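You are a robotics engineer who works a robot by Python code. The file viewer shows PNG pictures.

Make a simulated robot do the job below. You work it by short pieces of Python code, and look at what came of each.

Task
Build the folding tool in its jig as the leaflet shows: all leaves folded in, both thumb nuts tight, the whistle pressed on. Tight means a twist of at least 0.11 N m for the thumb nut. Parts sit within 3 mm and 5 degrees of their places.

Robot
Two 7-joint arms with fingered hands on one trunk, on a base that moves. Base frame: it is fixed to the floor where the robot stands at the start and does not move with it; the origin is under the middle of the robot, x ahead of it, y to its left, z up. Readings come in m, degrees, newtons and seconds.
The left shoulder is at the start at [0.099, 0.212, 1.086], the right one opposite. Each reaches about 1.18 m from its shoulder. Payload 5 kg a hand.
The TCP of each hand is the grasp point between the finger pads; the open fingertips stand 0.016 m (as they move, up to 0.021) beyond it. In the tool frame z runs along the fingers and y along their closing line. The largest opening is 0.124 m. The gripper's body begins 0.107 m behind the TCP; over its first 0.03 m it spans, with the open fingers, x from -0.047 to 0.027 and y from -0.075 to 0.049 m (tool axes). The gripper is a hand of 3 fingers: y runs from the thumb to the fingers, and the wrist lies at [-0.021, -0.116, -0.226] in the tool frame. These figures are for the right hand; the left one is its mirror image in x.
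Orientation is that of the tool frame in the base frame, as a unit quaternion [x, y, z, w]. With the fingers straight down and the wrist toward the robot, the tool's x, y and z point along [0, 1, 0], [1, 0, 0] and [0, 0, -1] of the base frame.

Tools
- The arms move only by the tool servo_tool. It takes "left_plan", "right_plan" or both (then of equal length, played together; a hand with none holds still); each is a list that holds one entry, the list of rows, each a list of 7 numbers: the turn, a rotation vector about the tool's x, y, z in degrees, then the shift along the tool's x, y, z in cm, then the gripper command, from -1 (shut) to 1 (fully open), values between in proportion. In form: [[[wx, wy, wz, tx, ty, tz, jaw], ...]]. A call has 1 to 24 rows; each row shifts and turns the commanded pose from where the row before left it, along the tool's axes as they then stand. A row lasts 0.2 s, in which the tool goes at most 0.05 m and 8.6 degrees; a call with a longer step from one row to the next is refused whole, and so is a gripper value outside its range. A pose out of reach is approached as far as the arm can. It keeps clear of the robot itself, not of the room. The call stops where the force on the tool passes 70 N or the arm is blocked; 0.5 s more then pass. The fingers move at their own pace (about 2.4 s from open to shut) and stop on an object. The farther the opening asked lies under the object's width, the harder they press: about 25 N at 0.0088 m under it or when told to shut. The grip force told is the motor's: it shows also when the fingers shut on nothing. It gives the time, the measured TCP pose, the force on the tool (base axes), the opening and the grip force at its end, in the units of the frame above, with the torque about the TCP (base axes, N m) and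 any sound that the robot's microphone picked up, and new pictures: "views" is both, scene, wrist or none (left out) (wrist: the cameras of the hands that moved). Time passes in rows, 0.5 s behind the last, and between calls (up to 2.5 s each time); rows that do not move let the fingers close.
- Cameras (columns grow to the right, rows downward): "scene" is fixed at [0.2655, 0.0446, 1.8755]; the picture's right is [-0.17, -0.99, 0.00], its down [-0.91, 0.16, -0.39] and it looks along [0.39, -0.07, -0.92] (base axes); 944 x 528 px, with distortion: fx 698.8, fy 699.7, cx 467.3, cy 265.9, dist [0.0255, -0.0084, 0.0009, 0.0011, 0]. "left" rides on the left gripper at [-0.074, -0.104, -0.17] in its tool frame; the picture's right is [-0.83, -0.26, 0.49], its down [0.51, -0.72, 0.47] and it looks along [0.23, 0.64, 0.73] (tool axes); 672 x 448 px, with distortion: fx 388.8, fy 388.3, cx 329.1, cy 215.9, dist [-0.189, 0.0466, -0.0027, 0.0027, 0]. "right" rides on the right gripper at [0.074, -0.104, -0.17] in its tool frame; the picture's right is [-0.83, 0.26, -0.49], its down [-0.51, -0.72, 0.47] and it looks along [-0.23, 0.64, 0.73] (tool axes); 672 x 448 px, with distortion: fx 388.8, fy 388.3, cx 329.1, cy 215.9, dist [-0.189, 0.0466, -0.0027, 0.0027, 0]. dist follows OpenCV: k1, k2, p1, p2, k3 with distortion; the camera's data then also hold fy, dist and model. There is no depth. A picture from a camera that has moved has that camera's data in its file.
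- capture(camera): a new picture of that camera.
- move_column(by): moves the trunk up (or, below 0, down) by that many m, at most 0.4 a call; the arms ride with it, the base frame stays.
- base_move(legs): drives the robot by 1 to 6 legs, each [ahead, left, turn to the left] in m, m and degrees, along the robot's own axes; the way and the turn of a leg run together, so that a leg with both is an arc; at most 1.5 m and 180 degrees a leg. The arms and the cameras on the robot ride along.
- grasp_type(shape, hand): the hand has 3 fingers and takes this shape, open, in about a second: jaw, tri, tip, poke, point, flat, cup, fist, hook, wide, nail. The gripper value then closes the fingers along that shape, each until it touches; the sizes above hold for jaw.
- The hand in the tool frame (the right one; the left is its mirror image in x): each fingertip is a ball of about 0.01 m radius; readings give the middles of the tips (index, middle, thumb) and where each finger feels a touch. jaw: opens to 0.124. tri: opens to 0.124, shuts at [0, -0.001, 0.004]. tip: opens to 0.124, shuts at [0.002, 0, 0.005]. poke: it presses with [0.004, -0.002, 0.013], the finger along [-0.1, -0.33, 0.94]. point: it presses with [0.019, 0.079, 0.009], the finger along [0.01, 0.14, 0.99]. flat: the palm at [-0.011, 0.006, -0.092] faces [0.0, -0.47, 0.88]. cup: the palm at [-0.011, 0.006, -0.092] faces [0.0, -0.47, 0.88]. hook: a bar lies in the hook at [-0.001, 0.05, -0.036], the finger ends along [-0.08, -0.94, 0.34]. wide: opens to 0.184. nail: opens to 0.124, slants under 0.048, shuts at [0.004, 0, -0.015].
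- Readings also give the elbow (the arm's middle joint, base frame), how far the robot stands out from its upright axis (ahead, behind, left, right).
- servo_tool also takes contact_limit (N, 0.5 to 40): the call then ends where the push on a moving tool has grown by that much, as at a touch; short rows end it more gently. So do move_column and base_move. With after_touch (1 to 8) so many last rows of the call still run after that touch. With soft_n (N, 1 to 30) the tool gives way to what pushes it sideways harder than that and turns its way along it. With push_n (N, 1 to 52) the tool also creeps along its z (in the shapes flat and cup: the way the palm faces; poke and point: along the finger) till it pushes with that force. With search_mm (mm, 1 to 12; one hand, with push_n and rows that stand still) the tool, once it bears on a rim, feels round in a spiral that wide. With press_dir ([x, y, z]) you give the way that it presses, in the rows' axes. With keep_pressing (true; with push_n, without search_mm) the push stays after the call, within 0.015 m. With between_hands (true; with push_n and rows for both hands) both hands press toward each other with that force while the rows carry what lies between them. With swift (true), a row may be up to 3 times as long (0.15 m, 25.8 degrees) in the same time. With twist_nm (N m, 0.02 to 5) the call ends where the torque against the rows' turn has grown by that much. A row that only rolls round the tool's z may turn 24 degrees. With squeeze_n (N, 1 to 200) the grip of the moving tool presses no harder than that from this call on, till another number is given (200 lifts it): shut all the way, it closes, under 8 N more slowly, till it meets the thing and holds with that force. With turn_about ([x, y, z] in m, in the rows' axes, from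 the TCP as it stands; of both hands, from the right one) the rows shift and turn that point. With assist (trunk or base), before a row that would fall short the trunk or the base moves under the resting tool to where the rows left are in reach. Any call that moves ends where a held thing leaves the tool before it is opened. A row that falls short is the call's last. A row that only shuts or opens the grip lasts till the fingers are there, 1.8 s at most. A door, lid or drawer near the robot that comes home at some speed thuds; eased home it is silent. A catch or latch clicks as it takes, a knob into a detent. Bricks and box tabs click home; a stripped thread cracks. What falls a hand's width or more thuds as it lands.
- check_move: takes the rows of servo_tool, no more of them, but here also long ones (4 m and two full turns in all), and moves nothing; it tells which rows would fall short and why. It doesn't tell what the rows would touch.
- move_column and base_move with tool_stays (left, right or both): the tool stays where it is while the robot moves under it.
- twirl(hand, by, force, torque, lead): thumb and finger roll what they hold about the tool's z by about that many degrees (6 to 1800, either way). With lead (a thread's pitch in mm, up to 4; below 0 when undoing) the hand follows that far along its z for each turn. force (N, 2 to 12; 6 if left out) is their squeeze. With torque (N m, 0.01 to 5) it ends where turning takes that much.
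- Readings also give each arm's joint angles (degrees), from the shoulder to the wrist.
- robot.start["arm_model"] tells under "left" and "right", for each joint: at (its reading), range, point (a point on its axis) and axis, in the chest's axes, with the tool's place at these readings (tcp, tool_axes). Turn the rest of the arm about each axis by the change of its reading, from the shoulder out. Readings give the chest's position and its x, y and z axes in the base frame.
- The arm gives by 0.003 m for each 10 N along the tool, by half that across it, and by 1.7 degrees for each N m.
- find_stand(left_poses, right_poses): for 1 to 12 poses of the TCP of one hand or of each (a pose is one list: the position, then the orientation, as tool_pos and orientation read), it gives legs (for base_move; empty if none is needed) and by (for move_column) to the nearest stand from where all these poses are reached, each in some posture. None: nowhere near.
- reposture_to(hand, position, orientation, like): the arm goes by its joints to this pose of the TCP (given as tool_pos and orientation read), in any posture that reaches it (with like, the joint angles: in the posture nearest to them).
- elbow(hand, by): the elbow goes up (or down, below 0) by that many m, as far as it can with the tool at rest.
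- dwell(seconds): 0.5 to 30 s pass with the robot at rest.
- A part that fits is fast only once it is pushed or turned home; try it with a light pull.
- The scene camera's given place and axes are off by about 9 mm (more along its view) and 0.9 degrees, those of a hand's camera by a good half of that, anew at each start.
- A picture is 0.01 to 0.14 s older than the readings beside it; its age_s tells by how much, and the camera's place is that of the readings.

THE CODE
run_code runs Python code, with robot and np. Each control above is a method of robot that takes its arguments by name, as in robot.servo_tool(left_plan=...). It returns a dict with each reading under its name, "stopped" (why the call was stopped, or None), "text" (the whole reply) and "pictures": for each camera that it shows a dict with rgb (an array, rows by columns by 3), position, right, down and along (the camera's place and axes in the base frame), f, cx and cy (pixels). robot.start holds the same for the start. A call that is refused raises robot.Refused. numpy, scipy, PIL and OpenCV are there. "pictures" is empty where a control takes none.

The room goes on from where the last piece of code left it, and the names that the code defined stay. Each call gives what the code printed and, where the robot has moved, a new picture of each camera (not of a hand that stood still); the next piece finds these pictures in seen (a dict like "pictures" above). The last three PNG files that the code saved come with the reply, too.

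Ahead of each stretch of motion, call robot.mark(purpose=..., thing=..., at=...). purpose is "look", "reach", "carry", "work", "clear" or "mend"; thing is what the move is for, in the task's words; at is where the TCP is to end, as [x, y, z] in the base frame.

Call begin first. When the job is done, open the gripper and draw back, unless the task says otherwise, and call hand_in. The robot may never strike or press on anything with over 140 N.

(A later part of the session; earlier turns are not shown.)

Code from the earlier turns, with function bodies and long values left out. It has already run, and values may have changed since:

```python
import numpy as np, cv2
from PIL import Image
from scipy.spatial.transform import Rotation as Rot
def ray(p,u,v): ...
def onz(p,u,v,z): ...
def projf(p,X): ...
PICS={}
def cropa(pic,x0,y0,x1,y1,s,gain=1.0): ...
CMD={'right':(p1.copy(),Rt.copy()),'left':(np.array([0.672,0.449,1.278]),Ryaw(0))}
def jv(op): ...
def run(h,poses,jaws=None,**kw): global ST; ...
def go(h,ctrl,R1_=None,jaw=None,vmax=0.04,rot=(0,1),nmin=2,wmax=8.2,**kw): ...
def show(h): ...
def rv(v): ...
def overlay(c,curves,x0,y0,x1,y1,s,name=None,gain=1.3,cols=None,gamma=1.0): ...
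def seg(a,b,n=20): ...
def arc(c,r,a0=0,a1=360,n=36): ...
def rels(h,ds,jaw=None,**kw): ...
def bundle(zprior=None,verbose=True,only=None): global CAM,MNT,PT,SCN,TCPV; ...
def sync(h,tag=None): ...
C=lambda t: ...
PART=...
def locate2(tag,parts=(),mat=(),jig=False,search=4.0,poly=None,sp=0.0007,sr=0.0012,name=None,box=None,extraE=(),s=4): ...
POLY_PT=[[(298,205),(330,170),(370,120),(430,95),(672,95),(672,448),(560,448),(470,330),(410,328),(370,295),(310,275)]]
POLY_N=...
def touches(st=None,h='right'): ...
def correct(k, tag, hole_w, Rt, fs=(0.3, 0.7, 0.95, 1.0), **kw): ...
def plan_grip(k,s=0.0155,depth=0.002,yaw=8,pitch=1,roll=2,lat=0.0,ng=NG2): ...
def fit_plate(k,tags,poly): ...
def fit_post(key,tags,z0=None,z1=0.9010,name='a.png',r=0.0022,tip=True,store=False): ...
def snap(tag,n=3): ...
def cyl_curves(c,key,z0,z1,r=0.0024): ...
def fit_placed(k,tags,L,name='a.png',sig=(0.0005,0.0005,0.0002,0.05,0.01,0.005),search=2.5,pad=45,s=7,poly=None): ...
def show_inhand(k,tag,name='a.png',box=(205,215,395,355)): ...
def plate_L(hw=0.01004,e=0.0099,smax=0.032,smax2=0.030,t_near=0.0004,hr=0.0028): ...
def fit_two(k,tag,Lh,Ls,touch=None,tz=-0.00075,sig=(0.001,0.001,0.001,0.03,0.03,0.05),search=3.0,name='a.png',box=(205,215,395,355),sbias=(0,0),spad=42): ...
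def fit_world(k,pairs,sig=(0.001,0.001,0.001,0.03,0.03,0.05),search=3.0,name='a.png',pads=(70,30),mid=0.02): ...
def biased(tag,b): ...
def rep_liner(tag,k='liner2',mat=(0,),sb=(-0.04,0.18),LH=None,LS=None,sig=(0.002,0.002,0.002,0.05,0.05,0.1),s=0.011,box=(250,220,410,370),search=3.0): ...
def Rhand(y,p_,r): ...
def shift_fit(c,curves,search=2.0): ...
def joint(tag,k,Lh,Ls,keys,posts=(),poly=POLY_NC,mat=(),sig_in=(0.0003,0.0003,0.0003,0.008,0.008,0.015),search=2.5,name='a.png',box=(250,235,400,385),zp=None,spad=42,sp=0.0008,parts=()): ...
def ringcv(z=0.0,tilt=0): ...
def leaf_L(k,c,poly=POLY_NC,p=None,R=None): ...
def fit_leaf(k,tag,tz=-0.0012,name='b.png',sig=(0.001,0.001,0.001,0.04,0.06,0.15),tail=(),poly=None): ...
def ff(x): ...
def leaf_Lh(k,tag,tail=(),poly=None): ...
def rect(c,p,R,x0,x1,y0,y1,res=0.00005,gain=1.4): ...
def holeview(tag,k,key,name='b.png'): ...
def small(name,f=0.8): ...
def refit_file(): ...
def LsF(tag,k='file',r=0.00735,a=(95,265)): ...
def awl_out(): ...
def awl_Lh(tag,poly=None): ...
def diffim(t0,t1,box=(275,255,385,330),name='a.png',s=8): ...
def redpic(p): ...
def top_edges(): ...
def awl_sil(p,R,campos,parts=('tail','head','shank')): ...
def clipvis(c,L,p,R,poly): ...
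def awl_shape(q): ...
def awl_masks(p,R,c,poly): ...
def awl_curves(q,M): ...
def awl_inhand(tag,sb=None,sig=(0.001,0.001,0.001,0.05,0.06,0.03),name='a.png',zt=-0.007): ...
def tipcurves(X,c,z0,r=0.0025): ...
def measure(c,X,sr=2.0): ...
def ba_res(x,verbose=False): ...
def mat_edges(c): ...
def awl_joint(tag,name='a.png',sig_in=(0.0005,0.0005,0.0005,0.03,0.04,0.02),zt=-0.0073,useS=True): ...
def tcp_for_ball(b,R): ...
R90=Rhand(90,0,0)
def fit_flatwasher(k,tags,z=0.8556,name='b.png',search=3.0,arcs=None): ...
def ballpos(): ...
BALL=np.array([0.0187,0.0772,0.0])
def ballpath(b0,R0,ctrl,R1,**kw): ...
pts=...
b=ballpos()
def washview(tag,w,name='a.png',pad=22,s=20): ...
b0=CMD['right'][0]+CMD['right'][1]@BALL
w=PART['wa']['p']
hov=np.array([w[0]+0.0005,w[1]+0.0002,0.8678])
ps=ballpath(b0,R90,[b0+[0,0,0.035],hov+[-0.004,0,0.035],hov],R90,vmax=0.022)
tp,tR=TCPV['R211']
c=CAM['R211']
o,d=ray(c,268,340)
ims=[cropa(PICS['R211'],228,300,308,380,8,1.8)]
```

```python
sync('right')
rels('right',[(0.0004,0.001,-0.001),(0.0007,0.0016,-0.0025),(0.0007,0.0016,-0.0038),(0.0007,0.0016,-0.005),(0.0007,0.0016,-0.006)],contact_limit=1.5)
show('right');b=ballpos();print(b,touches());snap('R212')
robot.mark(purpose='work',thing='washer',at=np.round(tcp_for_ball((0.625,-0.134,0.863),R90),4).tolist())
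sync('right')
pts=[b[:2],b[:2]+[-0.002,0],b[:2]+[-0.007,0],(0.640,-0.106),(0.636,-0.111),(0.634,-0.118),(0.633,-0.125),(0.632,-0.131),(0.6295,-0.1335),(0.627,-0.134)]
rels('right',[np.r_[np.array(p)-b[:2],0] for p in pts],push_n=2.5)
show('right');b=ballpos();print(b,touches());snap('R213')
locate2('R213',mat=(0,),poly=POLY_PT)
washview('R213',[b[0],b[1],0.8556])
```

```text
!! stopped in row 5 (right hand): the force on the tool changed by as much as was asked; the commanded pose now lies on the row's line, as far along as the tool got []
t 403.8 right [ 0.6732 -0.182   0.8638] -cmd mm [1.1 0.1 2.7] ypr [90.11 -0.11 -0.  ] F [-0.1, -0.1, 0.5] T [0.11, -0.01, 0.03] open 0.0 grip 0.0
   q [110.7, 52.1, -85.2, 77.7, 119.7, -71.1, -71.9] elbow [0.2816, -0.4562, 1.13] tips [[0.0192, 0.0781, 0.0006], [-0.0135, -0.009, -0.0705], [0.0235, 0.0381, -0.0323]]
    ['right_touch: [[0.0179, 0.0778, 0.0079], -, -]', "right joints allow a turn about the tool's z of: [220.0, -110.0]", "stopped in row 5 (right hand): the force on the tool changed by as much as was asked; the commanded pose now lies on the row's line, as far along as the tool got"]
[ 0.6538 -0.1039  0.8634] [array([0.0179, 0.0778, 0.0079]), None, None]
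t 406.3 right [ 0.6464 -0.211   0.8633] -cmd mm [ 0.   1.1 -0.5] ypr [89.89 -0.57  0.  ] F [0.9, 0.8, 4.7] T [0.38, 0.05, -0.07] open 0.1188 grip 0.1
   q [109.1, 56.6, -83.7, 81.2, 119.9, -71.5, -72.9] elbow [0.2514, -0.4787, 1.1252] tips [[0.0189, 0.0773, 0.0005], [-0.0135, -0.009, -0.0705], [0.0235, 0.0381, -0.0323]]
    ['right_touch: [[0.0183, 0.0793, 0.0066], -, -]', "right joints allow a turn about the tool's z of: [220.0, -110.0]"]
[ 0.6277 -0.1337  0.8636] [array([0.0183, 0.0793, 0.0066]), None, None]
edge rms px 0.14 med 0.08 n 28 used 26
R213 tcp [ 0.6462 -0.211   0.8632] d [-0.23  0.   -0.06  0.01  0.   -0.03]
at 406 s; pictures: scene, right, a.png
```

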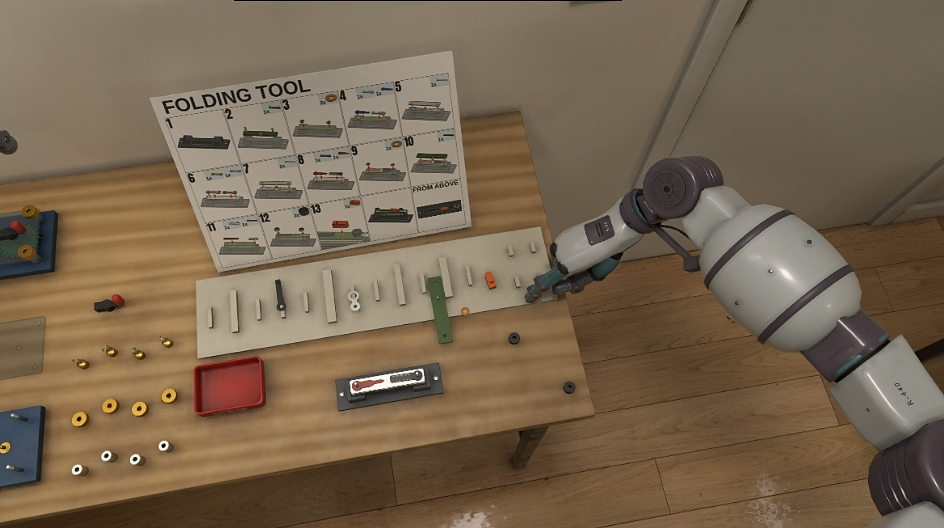

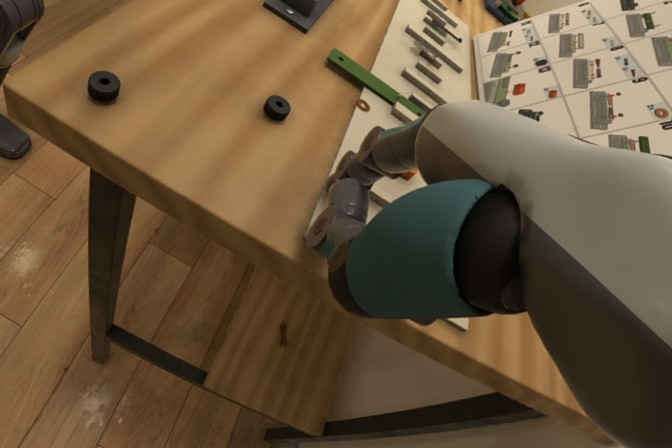

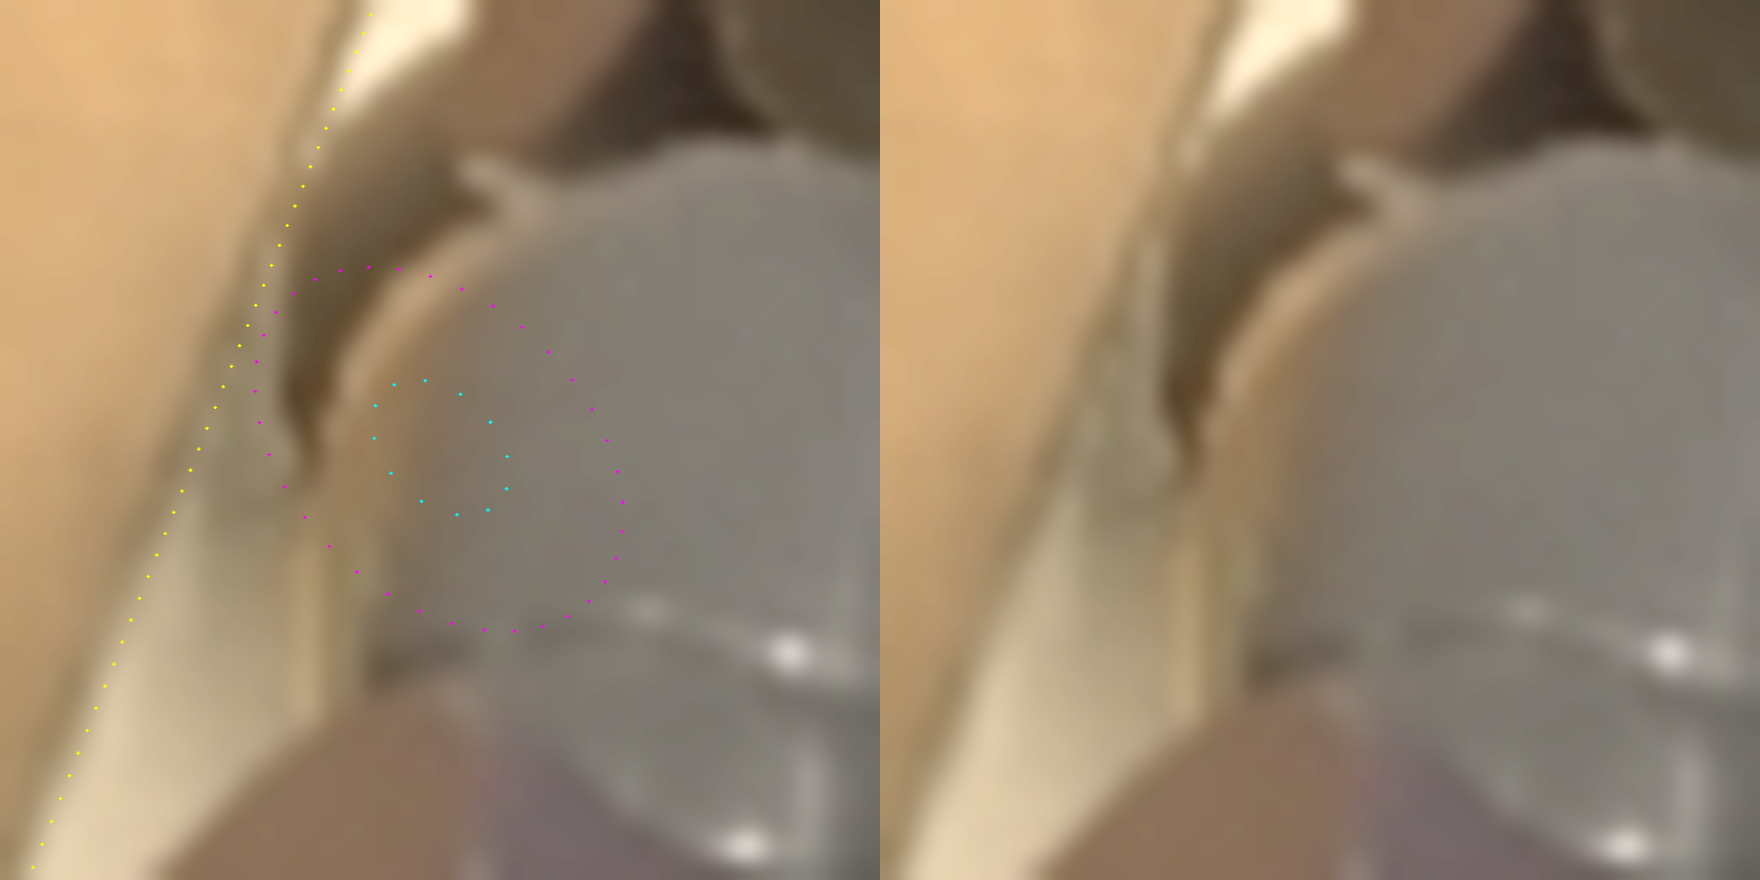

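```python
Image.fromarray(np.hstack([cropa(PICS[t],490,260,570,320,10,1.3) for t in ('SR212','SR213')])).save('b.png')
Image.fromarray(np.hstack([cropa(PICS['SR210'],440,280,520,340,10,1.3),cropa(PICS['R213'],300,130,400,205,8,1.8)])).save('a.png')
```

```text
at 406 s; pictures: b.png, a.png
```

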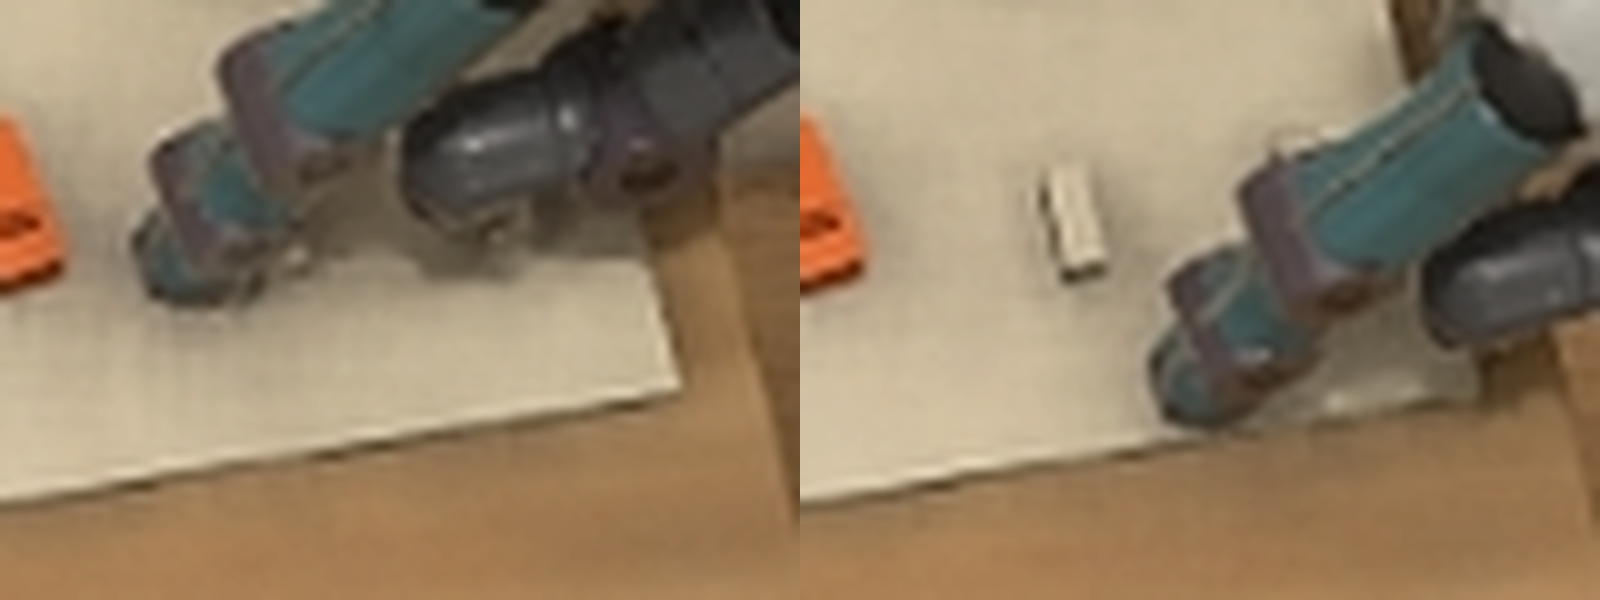

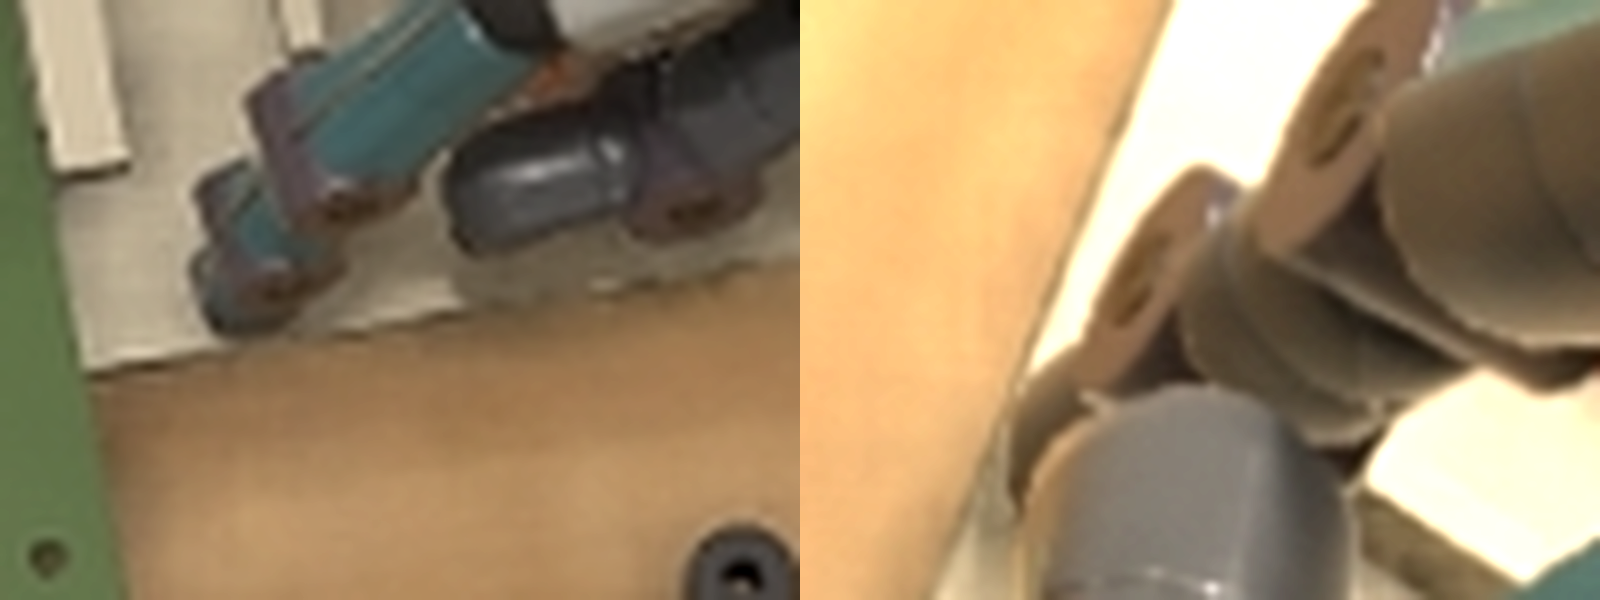

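```python
sync('right')
rels('right',[(-0.0012,0,0),(-0.0025,0,0),(-0.003,0,0)],push_n=2.0)
print(ballpos(),touches());snap('R214')
sync('right');p0=CMD['right'][0]
robot.mark(purpose='reach',thing='washer',at=[0.621,-0.131,0.849])
Rm=Rhand(135,3,2)
go('right',[p0+[0,0,0.035],(0.635,-0.16,0.903),(0.625,-0.14,0.898)],Rm,vmax=0.022,rot=(0.2,1))
ST=robot.grasp_type(shape='nail',hand='right');show('right');snap('R215')
```

```text
[ 0.6254 -0.1341  0.8636] [array([0.0193, 0.0768, 0.0074]), None, None]
t 410.5 right [ 0.6236 -0.1422  0.8965] -cmd mm [-1.4 -2.2 -1.5] ypr [135.03   3.04   2.25] F [-0.6, 0.7, 0.7] T [0.02, 0.03, 0.0] open 0.1108 grip 0.0
   q [114.0, 44.3, -85.1, 78.1, 118.1, -97.0, -98.8] elbow [0.3306, -0.4071, 1.1382] tips [[0.0015, 0.0712, 0.0032], [-0.0131, -0.0038, -0.057], [0.0018, -0.0667, 0.0034]]
at 411 s; pictures: scene, right
```

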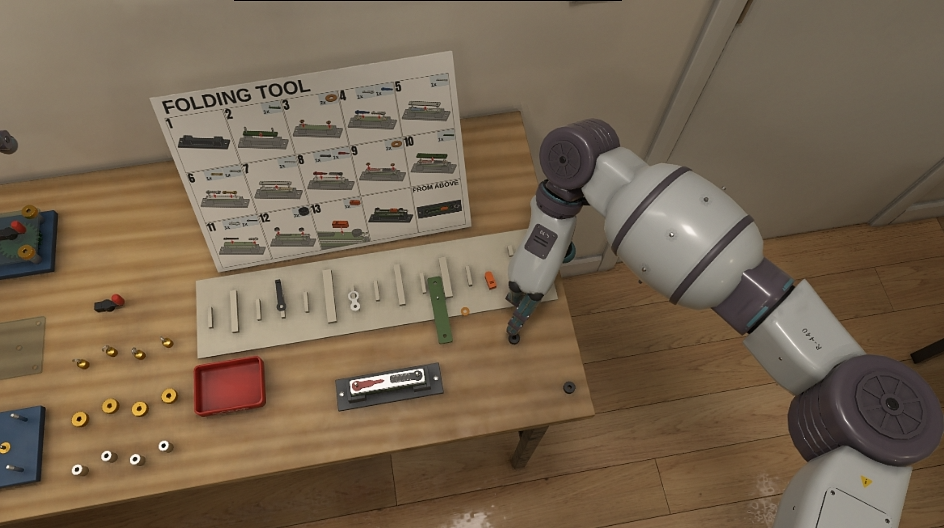

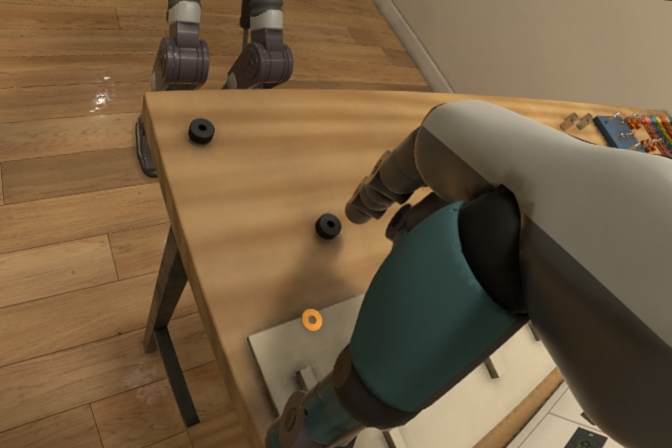

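```python
POLY_OP=[np.array([(340,200),(385,145),(420,100),(470,95),(672,150),(672,448),(255,448),(280,385),(335,350),(355,300),(385,240),(345,225)],float)]
locate2('R215',mat=(0,3),poly=POLY_OP,name='b.png',box=(220,260,400,420),s=5)
PART['wa']['p']=np.array([0.625,-0.134,0.8556])
fit_flatwasher('wa',['R215'],name='a.png',search=4)
Image.fromarray(np.hstack([cropa(PICS[t],290,235,380,335,7,1.6) for t in ('R21','R22','R27')])).save('c.png')
for t in ('R17','R18','R21','R22','R23','R24','R27','R34','R186'): print(t,PICS[t]['tp'],PICS[t]['tips'].tolist())
```

```text
edge rms px 0.18 med 0.13 n 19 used 16
R215 tcp [ 0.6232 -0.1422  0.8965] d [-0.38  0.    0.03 -0.    0.   -0.  ]
edge rms px 0.15 med 0.11 n 36 used 36
wa [ 0.6242 -0.1361  0.8556]
R17 [ 0.7232 -0.0766  0.8506] [[0.0051, 0.0214, -0.0138], [-0.0132, -0.0039, -0.0572], [0.0032, -0.0226, -0.0171]]
R18 [ 0.7249 -0.0765  0.85  ] [[0.0078, 0.0061, -0.0155], [-0.0128, -0.0044, -0.0682], [0.003, -0.0098, -0.0181]]
R21 [ 0.7138 -0.0783  0.8487] [[0.0053, 0.0188, -0.014], [-0.013, -0.0046, -0.0567], [0.0033, -0.0199, -0.0169]]
R22 [ 0.7153 -0.0777  0.8494] [[0.0057, 0.0113, -0.0146], [-0.013, -0.0046, -0.0567], [0.0032, -0.015, -0.0159]]
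R23 [ 0.7153 -0.0777  0.8494] [[0.0057, 0.0113, -0.0146], [-0.013, -0.0046, -0.0567], [0.0032, -0.015, -0.0159]]
R24 [ 0.7121 -0.0782  0.8517] [[0.0065, 0.0068, -0.0147], [-0.0126, -0.0038, -0.0647], [0.003, -0.0114, -0.0173]]
R27 [ 0.7175 -0.1558  0.8564] [[0.0064, 0.0112, -0.0149], [-0.0118, -0.0048, -0.0672], [0.0037, -0.0141, -0.0166]]
R34 [ 0.6625 -0.1555  0.8563] [[0.0061, 0.0177, -0.0142], [-0.0131, -0.0042, -0.0576], [0.0033, -0.0198, -0.0156]]
R186 [0.5814 0.076  0.8442] [[0.0055, 0.0115, -0.0142], [-0.0131, -0.004, -0.056], [0.0021, -0.0129, -0.0162]]
at 411 s; pictures: b.png, a.png, c.png
```

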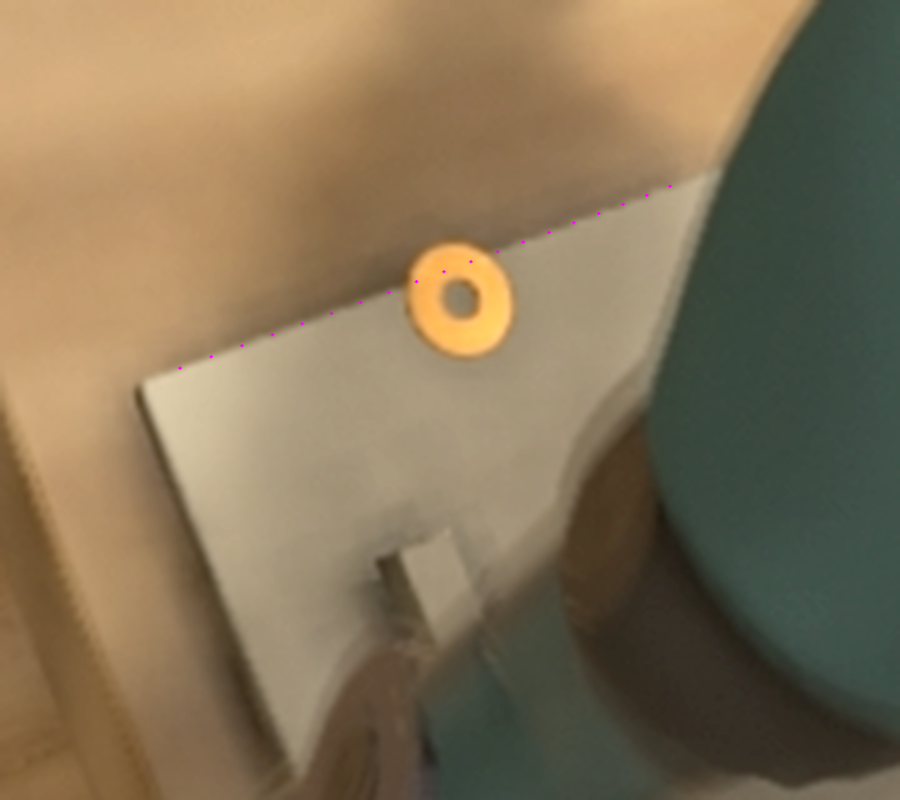

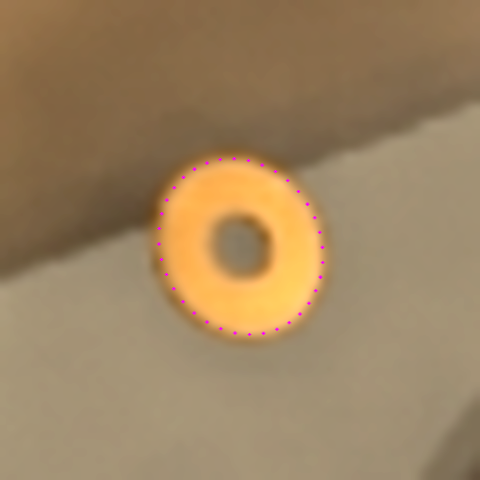

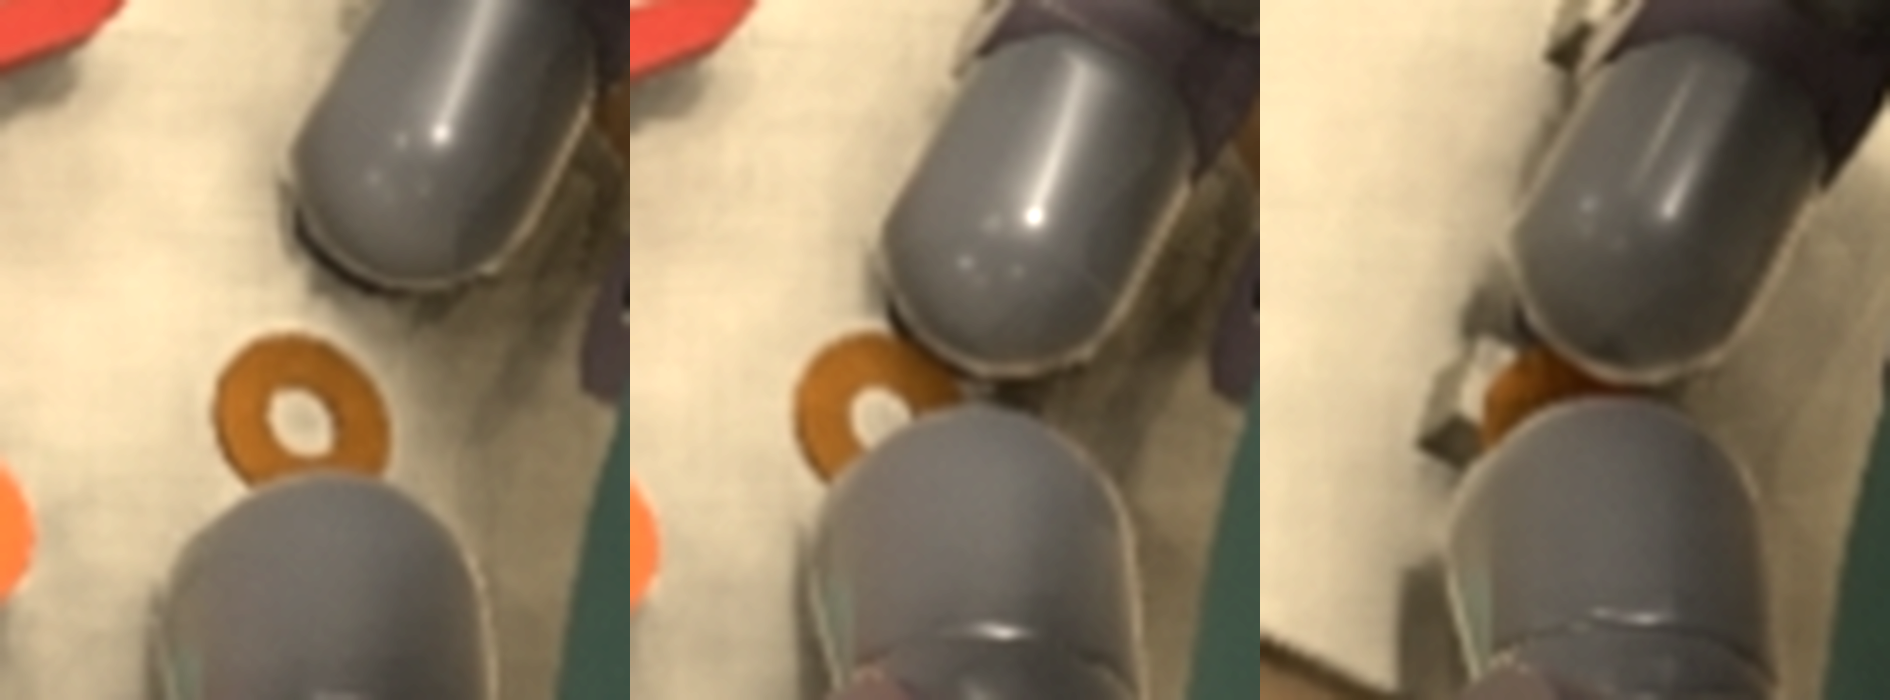

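```python
Rp=Rhand(180,6,4)
def edge_pose(w,xc=0.6226,lat=0.0025,R=None,h=0.0):
    R=Rp if R is None else R
    # pinch centre (nail level) above (xc, w_y); thumb nail on the mat when nearly shut
    p=np.array([xc,w[1],0.0])-R@np.array([lat,-0.001,-0.0065])
    p[2]=0.8546-(R@np.array([0.002,-0.0085,-0.0058]))[2]+h
    return p
tg=edge_pose(PART['wa']['p'],h=0.008);print(tg)
sync('right');p0,R0_=CMD['right']
w_=Rot.from_matrix(Rp@R0_.T).as_rotvec()
fr=[0.08,0.24,0.42,0.6,0.77,0.9,0.98,1,1,1,1,1]
fp=[0.05,0.15,0.3,0.45,0.6,0.75,0.87,0.95,1,1,1,1]
fz=[0,0.01,0.03,0.07,0.13,0.22,0.34,0.5,0.68,0.85,0.96,1]
poses=[(p0,R0_)]+[(np.r_[p0[:2]+(tg-p0)[:2]*b,p0[2]+(tg-p0)[2]*c],rv(w_*a)@R0_) for a,b,c in zip(fr,fp,fz)]
run('right',poses,jv(0.016),squeeze_n=5);show('right');snap('R216')
```

```text
[ 0.6223 -0.1341  0.8558]
t 416.1 right [ 0.6241 -0.1348  0.8577] -cmd mm [ 1.8 -0.7  1.9] ypr [179.96   5.68   4.06] F [-0.8, 0.7, 0.5] T [0.01, 0.03, 0.06] open 0.0164 grip 0.0
   q [119.8, 37.1, -99.0, 78.9, 109.3, -105.8, -135.7] elbow [0.373, -0.3604, 1.1662] tips [[0.0051, 0.0175, -0.0139], [-0.0131, -0.0038, -0.057], [0.0035, -0.0191, -0.0172]]
    ["right joints allow a turn about the tool's z of: [290.0, -40.0]"]
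at 416 s; pictures: scene, right
```

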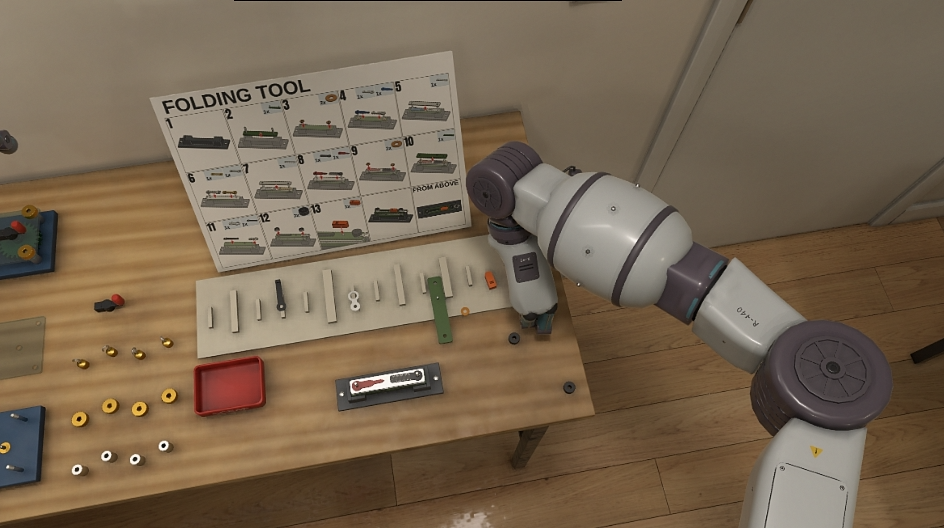

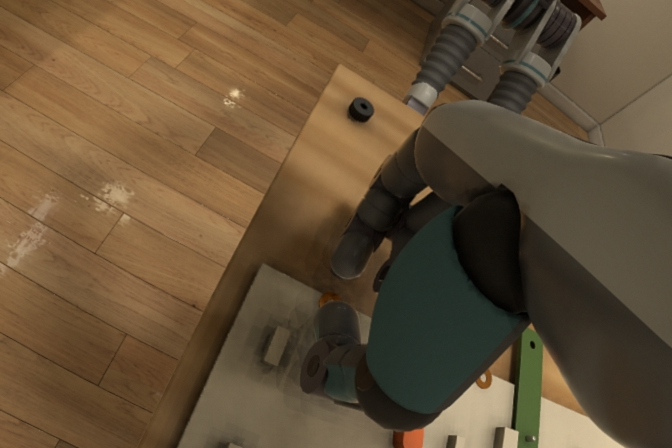

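```python
def locw(tag,k,mat=(0,2),arcs=[(150,290)],poly=None,name='a.png',box=(240,240,400,380)):
    w=PART[k]['p']
    blob=projf(C(tag) if tag in CAM else PICS[tag],arc(w,0.011,n=12))
    tp,tR,E=locate2(tag,mat=mat,poly=(poly or POLY_N)+[blob],search=4)
    im=fit_flatwasher(k,[tag],arcs=[arcs],name=None,search=3)
    w=PART[k]['p'];print('washer in tool',np.round(tR.T@(w-tp)*1000,2))
    i2=overlay(CAM[tag],E,*box,480/(box[3]-box[1]),gain=1.8,gamma=0.75,cols=[(255,0,255)]*len(E))
    Image.fromarray(np.hstack([im,cv2.resize(i2,(int(i2.shape[1]*480/i2.shape[0]),480))])).save(name)
    return tp,tR
PART['wa']['p']=np.array([0.6242,-0.1361,0.8556])
tp,tR=locw('R216','wa',arcs=[(170,290)])
overlay(CAM['R216'],[arc(PART['wa']['p'],0.007),arc(PART['wa']['p'],0.0026,n=12)],300,255,370,325,14,'b.png',gain=2.2,gamma=0.7)
```

```text
edge rms px 0.21 med 0.15 n 36 used 36
R216 tcp [ 0.6237 -0.1341  0.8579] d [-0.4   0.66  0.25 -0.   -0.01  0.08]
edge rms px 0.17 med 0.09 n 12 used 12
wa [ 0.6242 -0.1347  0.8556]
washer in tool [ 0.39 -0.27  2.42]
at 416 s; pictures: a.png, b.png
```

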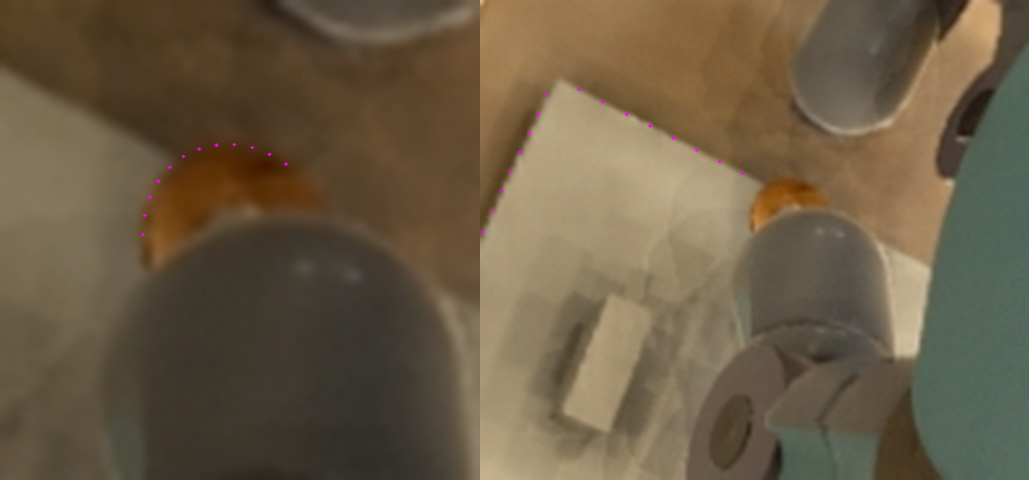

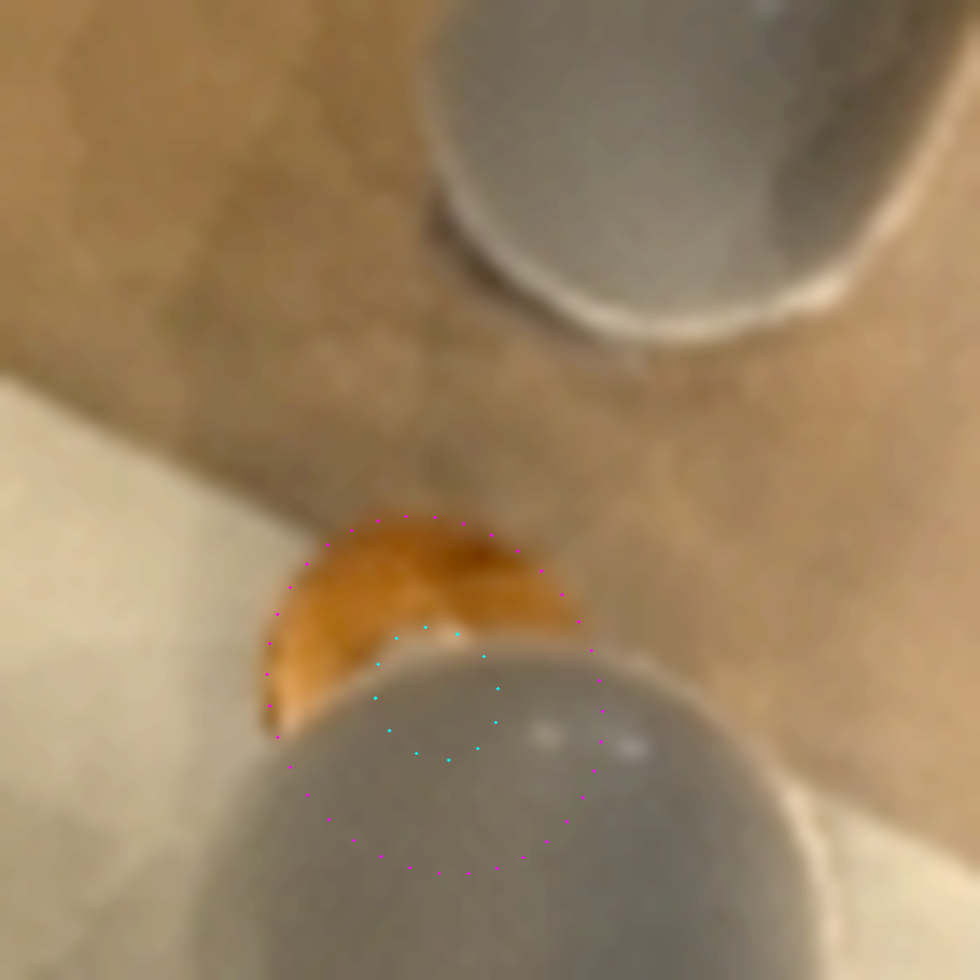

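```python
sync('right','R216')
tg=edge_pose(PART['wa']['p']);d=tg-CMD['right'][0];print(tg,d)
ds=[np.r_[d[:2]*f,z] for f,z in ((0.4,-0.002),(0.85,-0.005),(1,-0.0075),(1,d[2]+0.001),(1,d[2]),(1,d[2]-0.001),(1,d[2]-0.002))]
rels('right',ds,contact_limit=1.5);show('right');snap('R217')
tp,tR=locw('R217','wa',arcs=[(150,330)])
print('thumb nail z',(tp+tR@[0.002,-0.012,-0.0058])[2],[None if t is None else np.round(tp+tR@t,4) for t in touches()])
overlay(CAM['R217'],[arc(PART['wa']['p'],0.007),arc(PART['wa']['p'],0.0026,n=12)],300,255,370,325,14,'b.png',gain=2.2,gamma=0.7)
```

```text
[ 0.6223 -0.1327  0.8478] [-0.0014  0.0015 -0.0101]
!! stopped in row 6 (right hand): the force on the tool changed by as much as was asked; the commanded pose now lies on the row's line, as far along as the tool got []
t 417.9 right [ 0.6209 -0.1325  0.8486] -cmd mm [-1.4  0.2  2.8] ypr [179.96   5.68   4.06] F [-0.7, -0.2, 0.8] T [-0.02, -0.01, 0.02] open 0.0165 grip 0.0
   q [119.0, 37.0, -98.9, 79.0, 108.8, -105.3, -135.6] elbow [0.3674, -0.3574, 1.1617] tips [[0.0048, 0.0193, -0.0144], [-0.0131, -0.0038, -0.057], [0.0035, -0.0191, -0.0172]]
    ['right_touch: [-, -, [-0.0026, -0.0104, -0.0064]]', "right joints allow a turn about the tool's z of: [290.0, -40.0]", "stopped in row 6 (right hand): the force on the tool changed by as much as was asked; the commanded pose now lies on the row's line, as far along as the tool got"]
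edge rms px 0.20 med 0.10 n 34 used 34
R217 tcp [ 0.6219 -0.1315  0.8482] d [ 1.02  1.01 -0.4  -0.   -0.01  0.09]
edge rms px 0.18 med 0.14 n 18 used 15
wa [ 0.6246 -0.1349  0.8556]
washer in tool [ 3.86 -3.4  -6.84]
thumb nail z 0.855290427322304 [None, None, array([ 0.6316, -0.1284,  0.8554])]
at 418 s; pictures: scene, right, a.png, b.png
```

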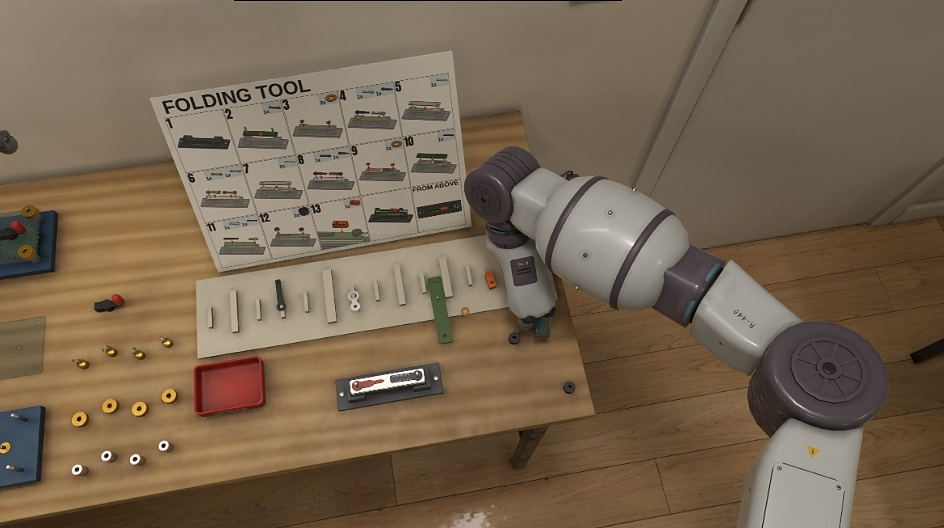

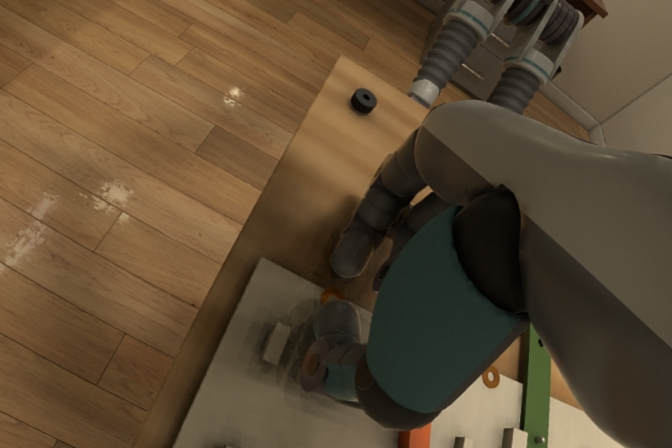

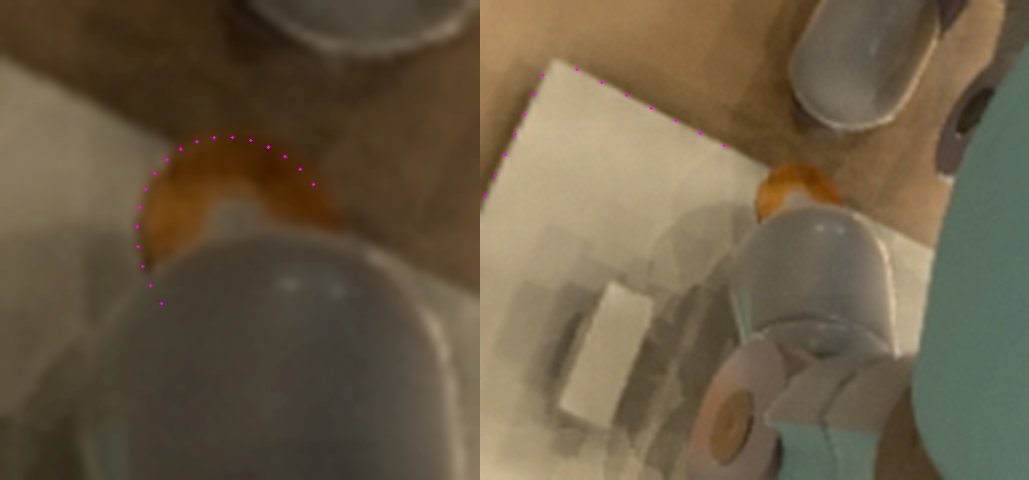

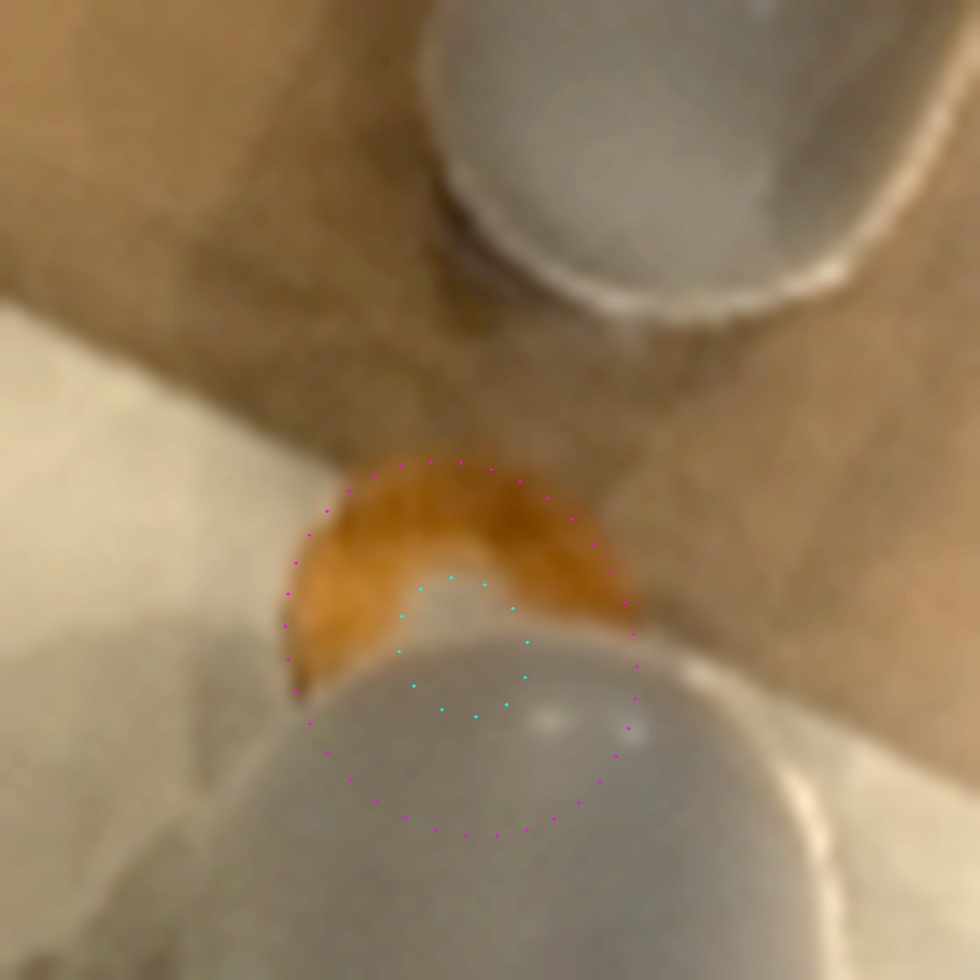

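```python
sync('right')
rels('right',[(0.0003,-0.0008,0),(0.0005,-0.0013,0),(0.0005,-0.0013,0),(0.0005,-0.0013,0),(0.0005,-0.0013,0)],[jv(0.016),jv(0.016),jv(0.0115),jv(0.0115),jv(0.0115)],push_n=1.5,squeeze_n=5);show('right');snap('R218')
tp,tR=locw('R218','wa',arcs=[(130,300)])
print([None if t is None else np.round(tp+tR@t,4) for t in touches()])
overlay(CAM['R218'],[arc(PART['wa']['p'],0.007),arc(PART['wa']['p'],0.0026,n=12)],300,255,370,325,14,'b.png',gain=2.2,gamma=0.7)
```

```text
t 419.6 right [ 0.6226 -0.1333  0.8482] -cmd mm [ 1.2  0.5 -0.4] ypr [179.96   5.68   4.06] F [-1.1, 0.8, 1.5] T [-0.01, -0.02, 0.0] open 0.0112 grip 0.0
   q [118.9, 37.0, -98.8, 78.8, 108.7, -105.4, -135.7] elbow [0.368, -0.3567, 1.1582] tips [[0.0059, 0.0159, -0.014], [-0.0123, -0.0055, -0.0572], [0.0033, -0.0159, -0.0173]]
    ['left_mean force: [-0.03, 0.33, 0.08]', 'right_mean force: [-0.03, 0.04, 0.94]', 'right_touch: [-, -, [-0.0011, -0.0073, -0.0053]]', "right joints allow a turn about the tool's z of: [290.0, -40.0]"]
edge rms px 0.22 med 0.14 n 35 used 35
R218 tcp [ 0.6227 -0.1326  0.8482] d [ 0.11  0.65  0.   -0.   -0.01  0.08]
edge rms px 0.22 med 0.21 n 17 used 10
wa [ 0.6245 -0.1351  0.8556]
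washer in tool [ 2.97 -2.56 -6.98]
[None, None, array([ 0.6295, -0.1312,  0.8541])]
at 420 s; pictures: scene, right, a.png, b.png
```

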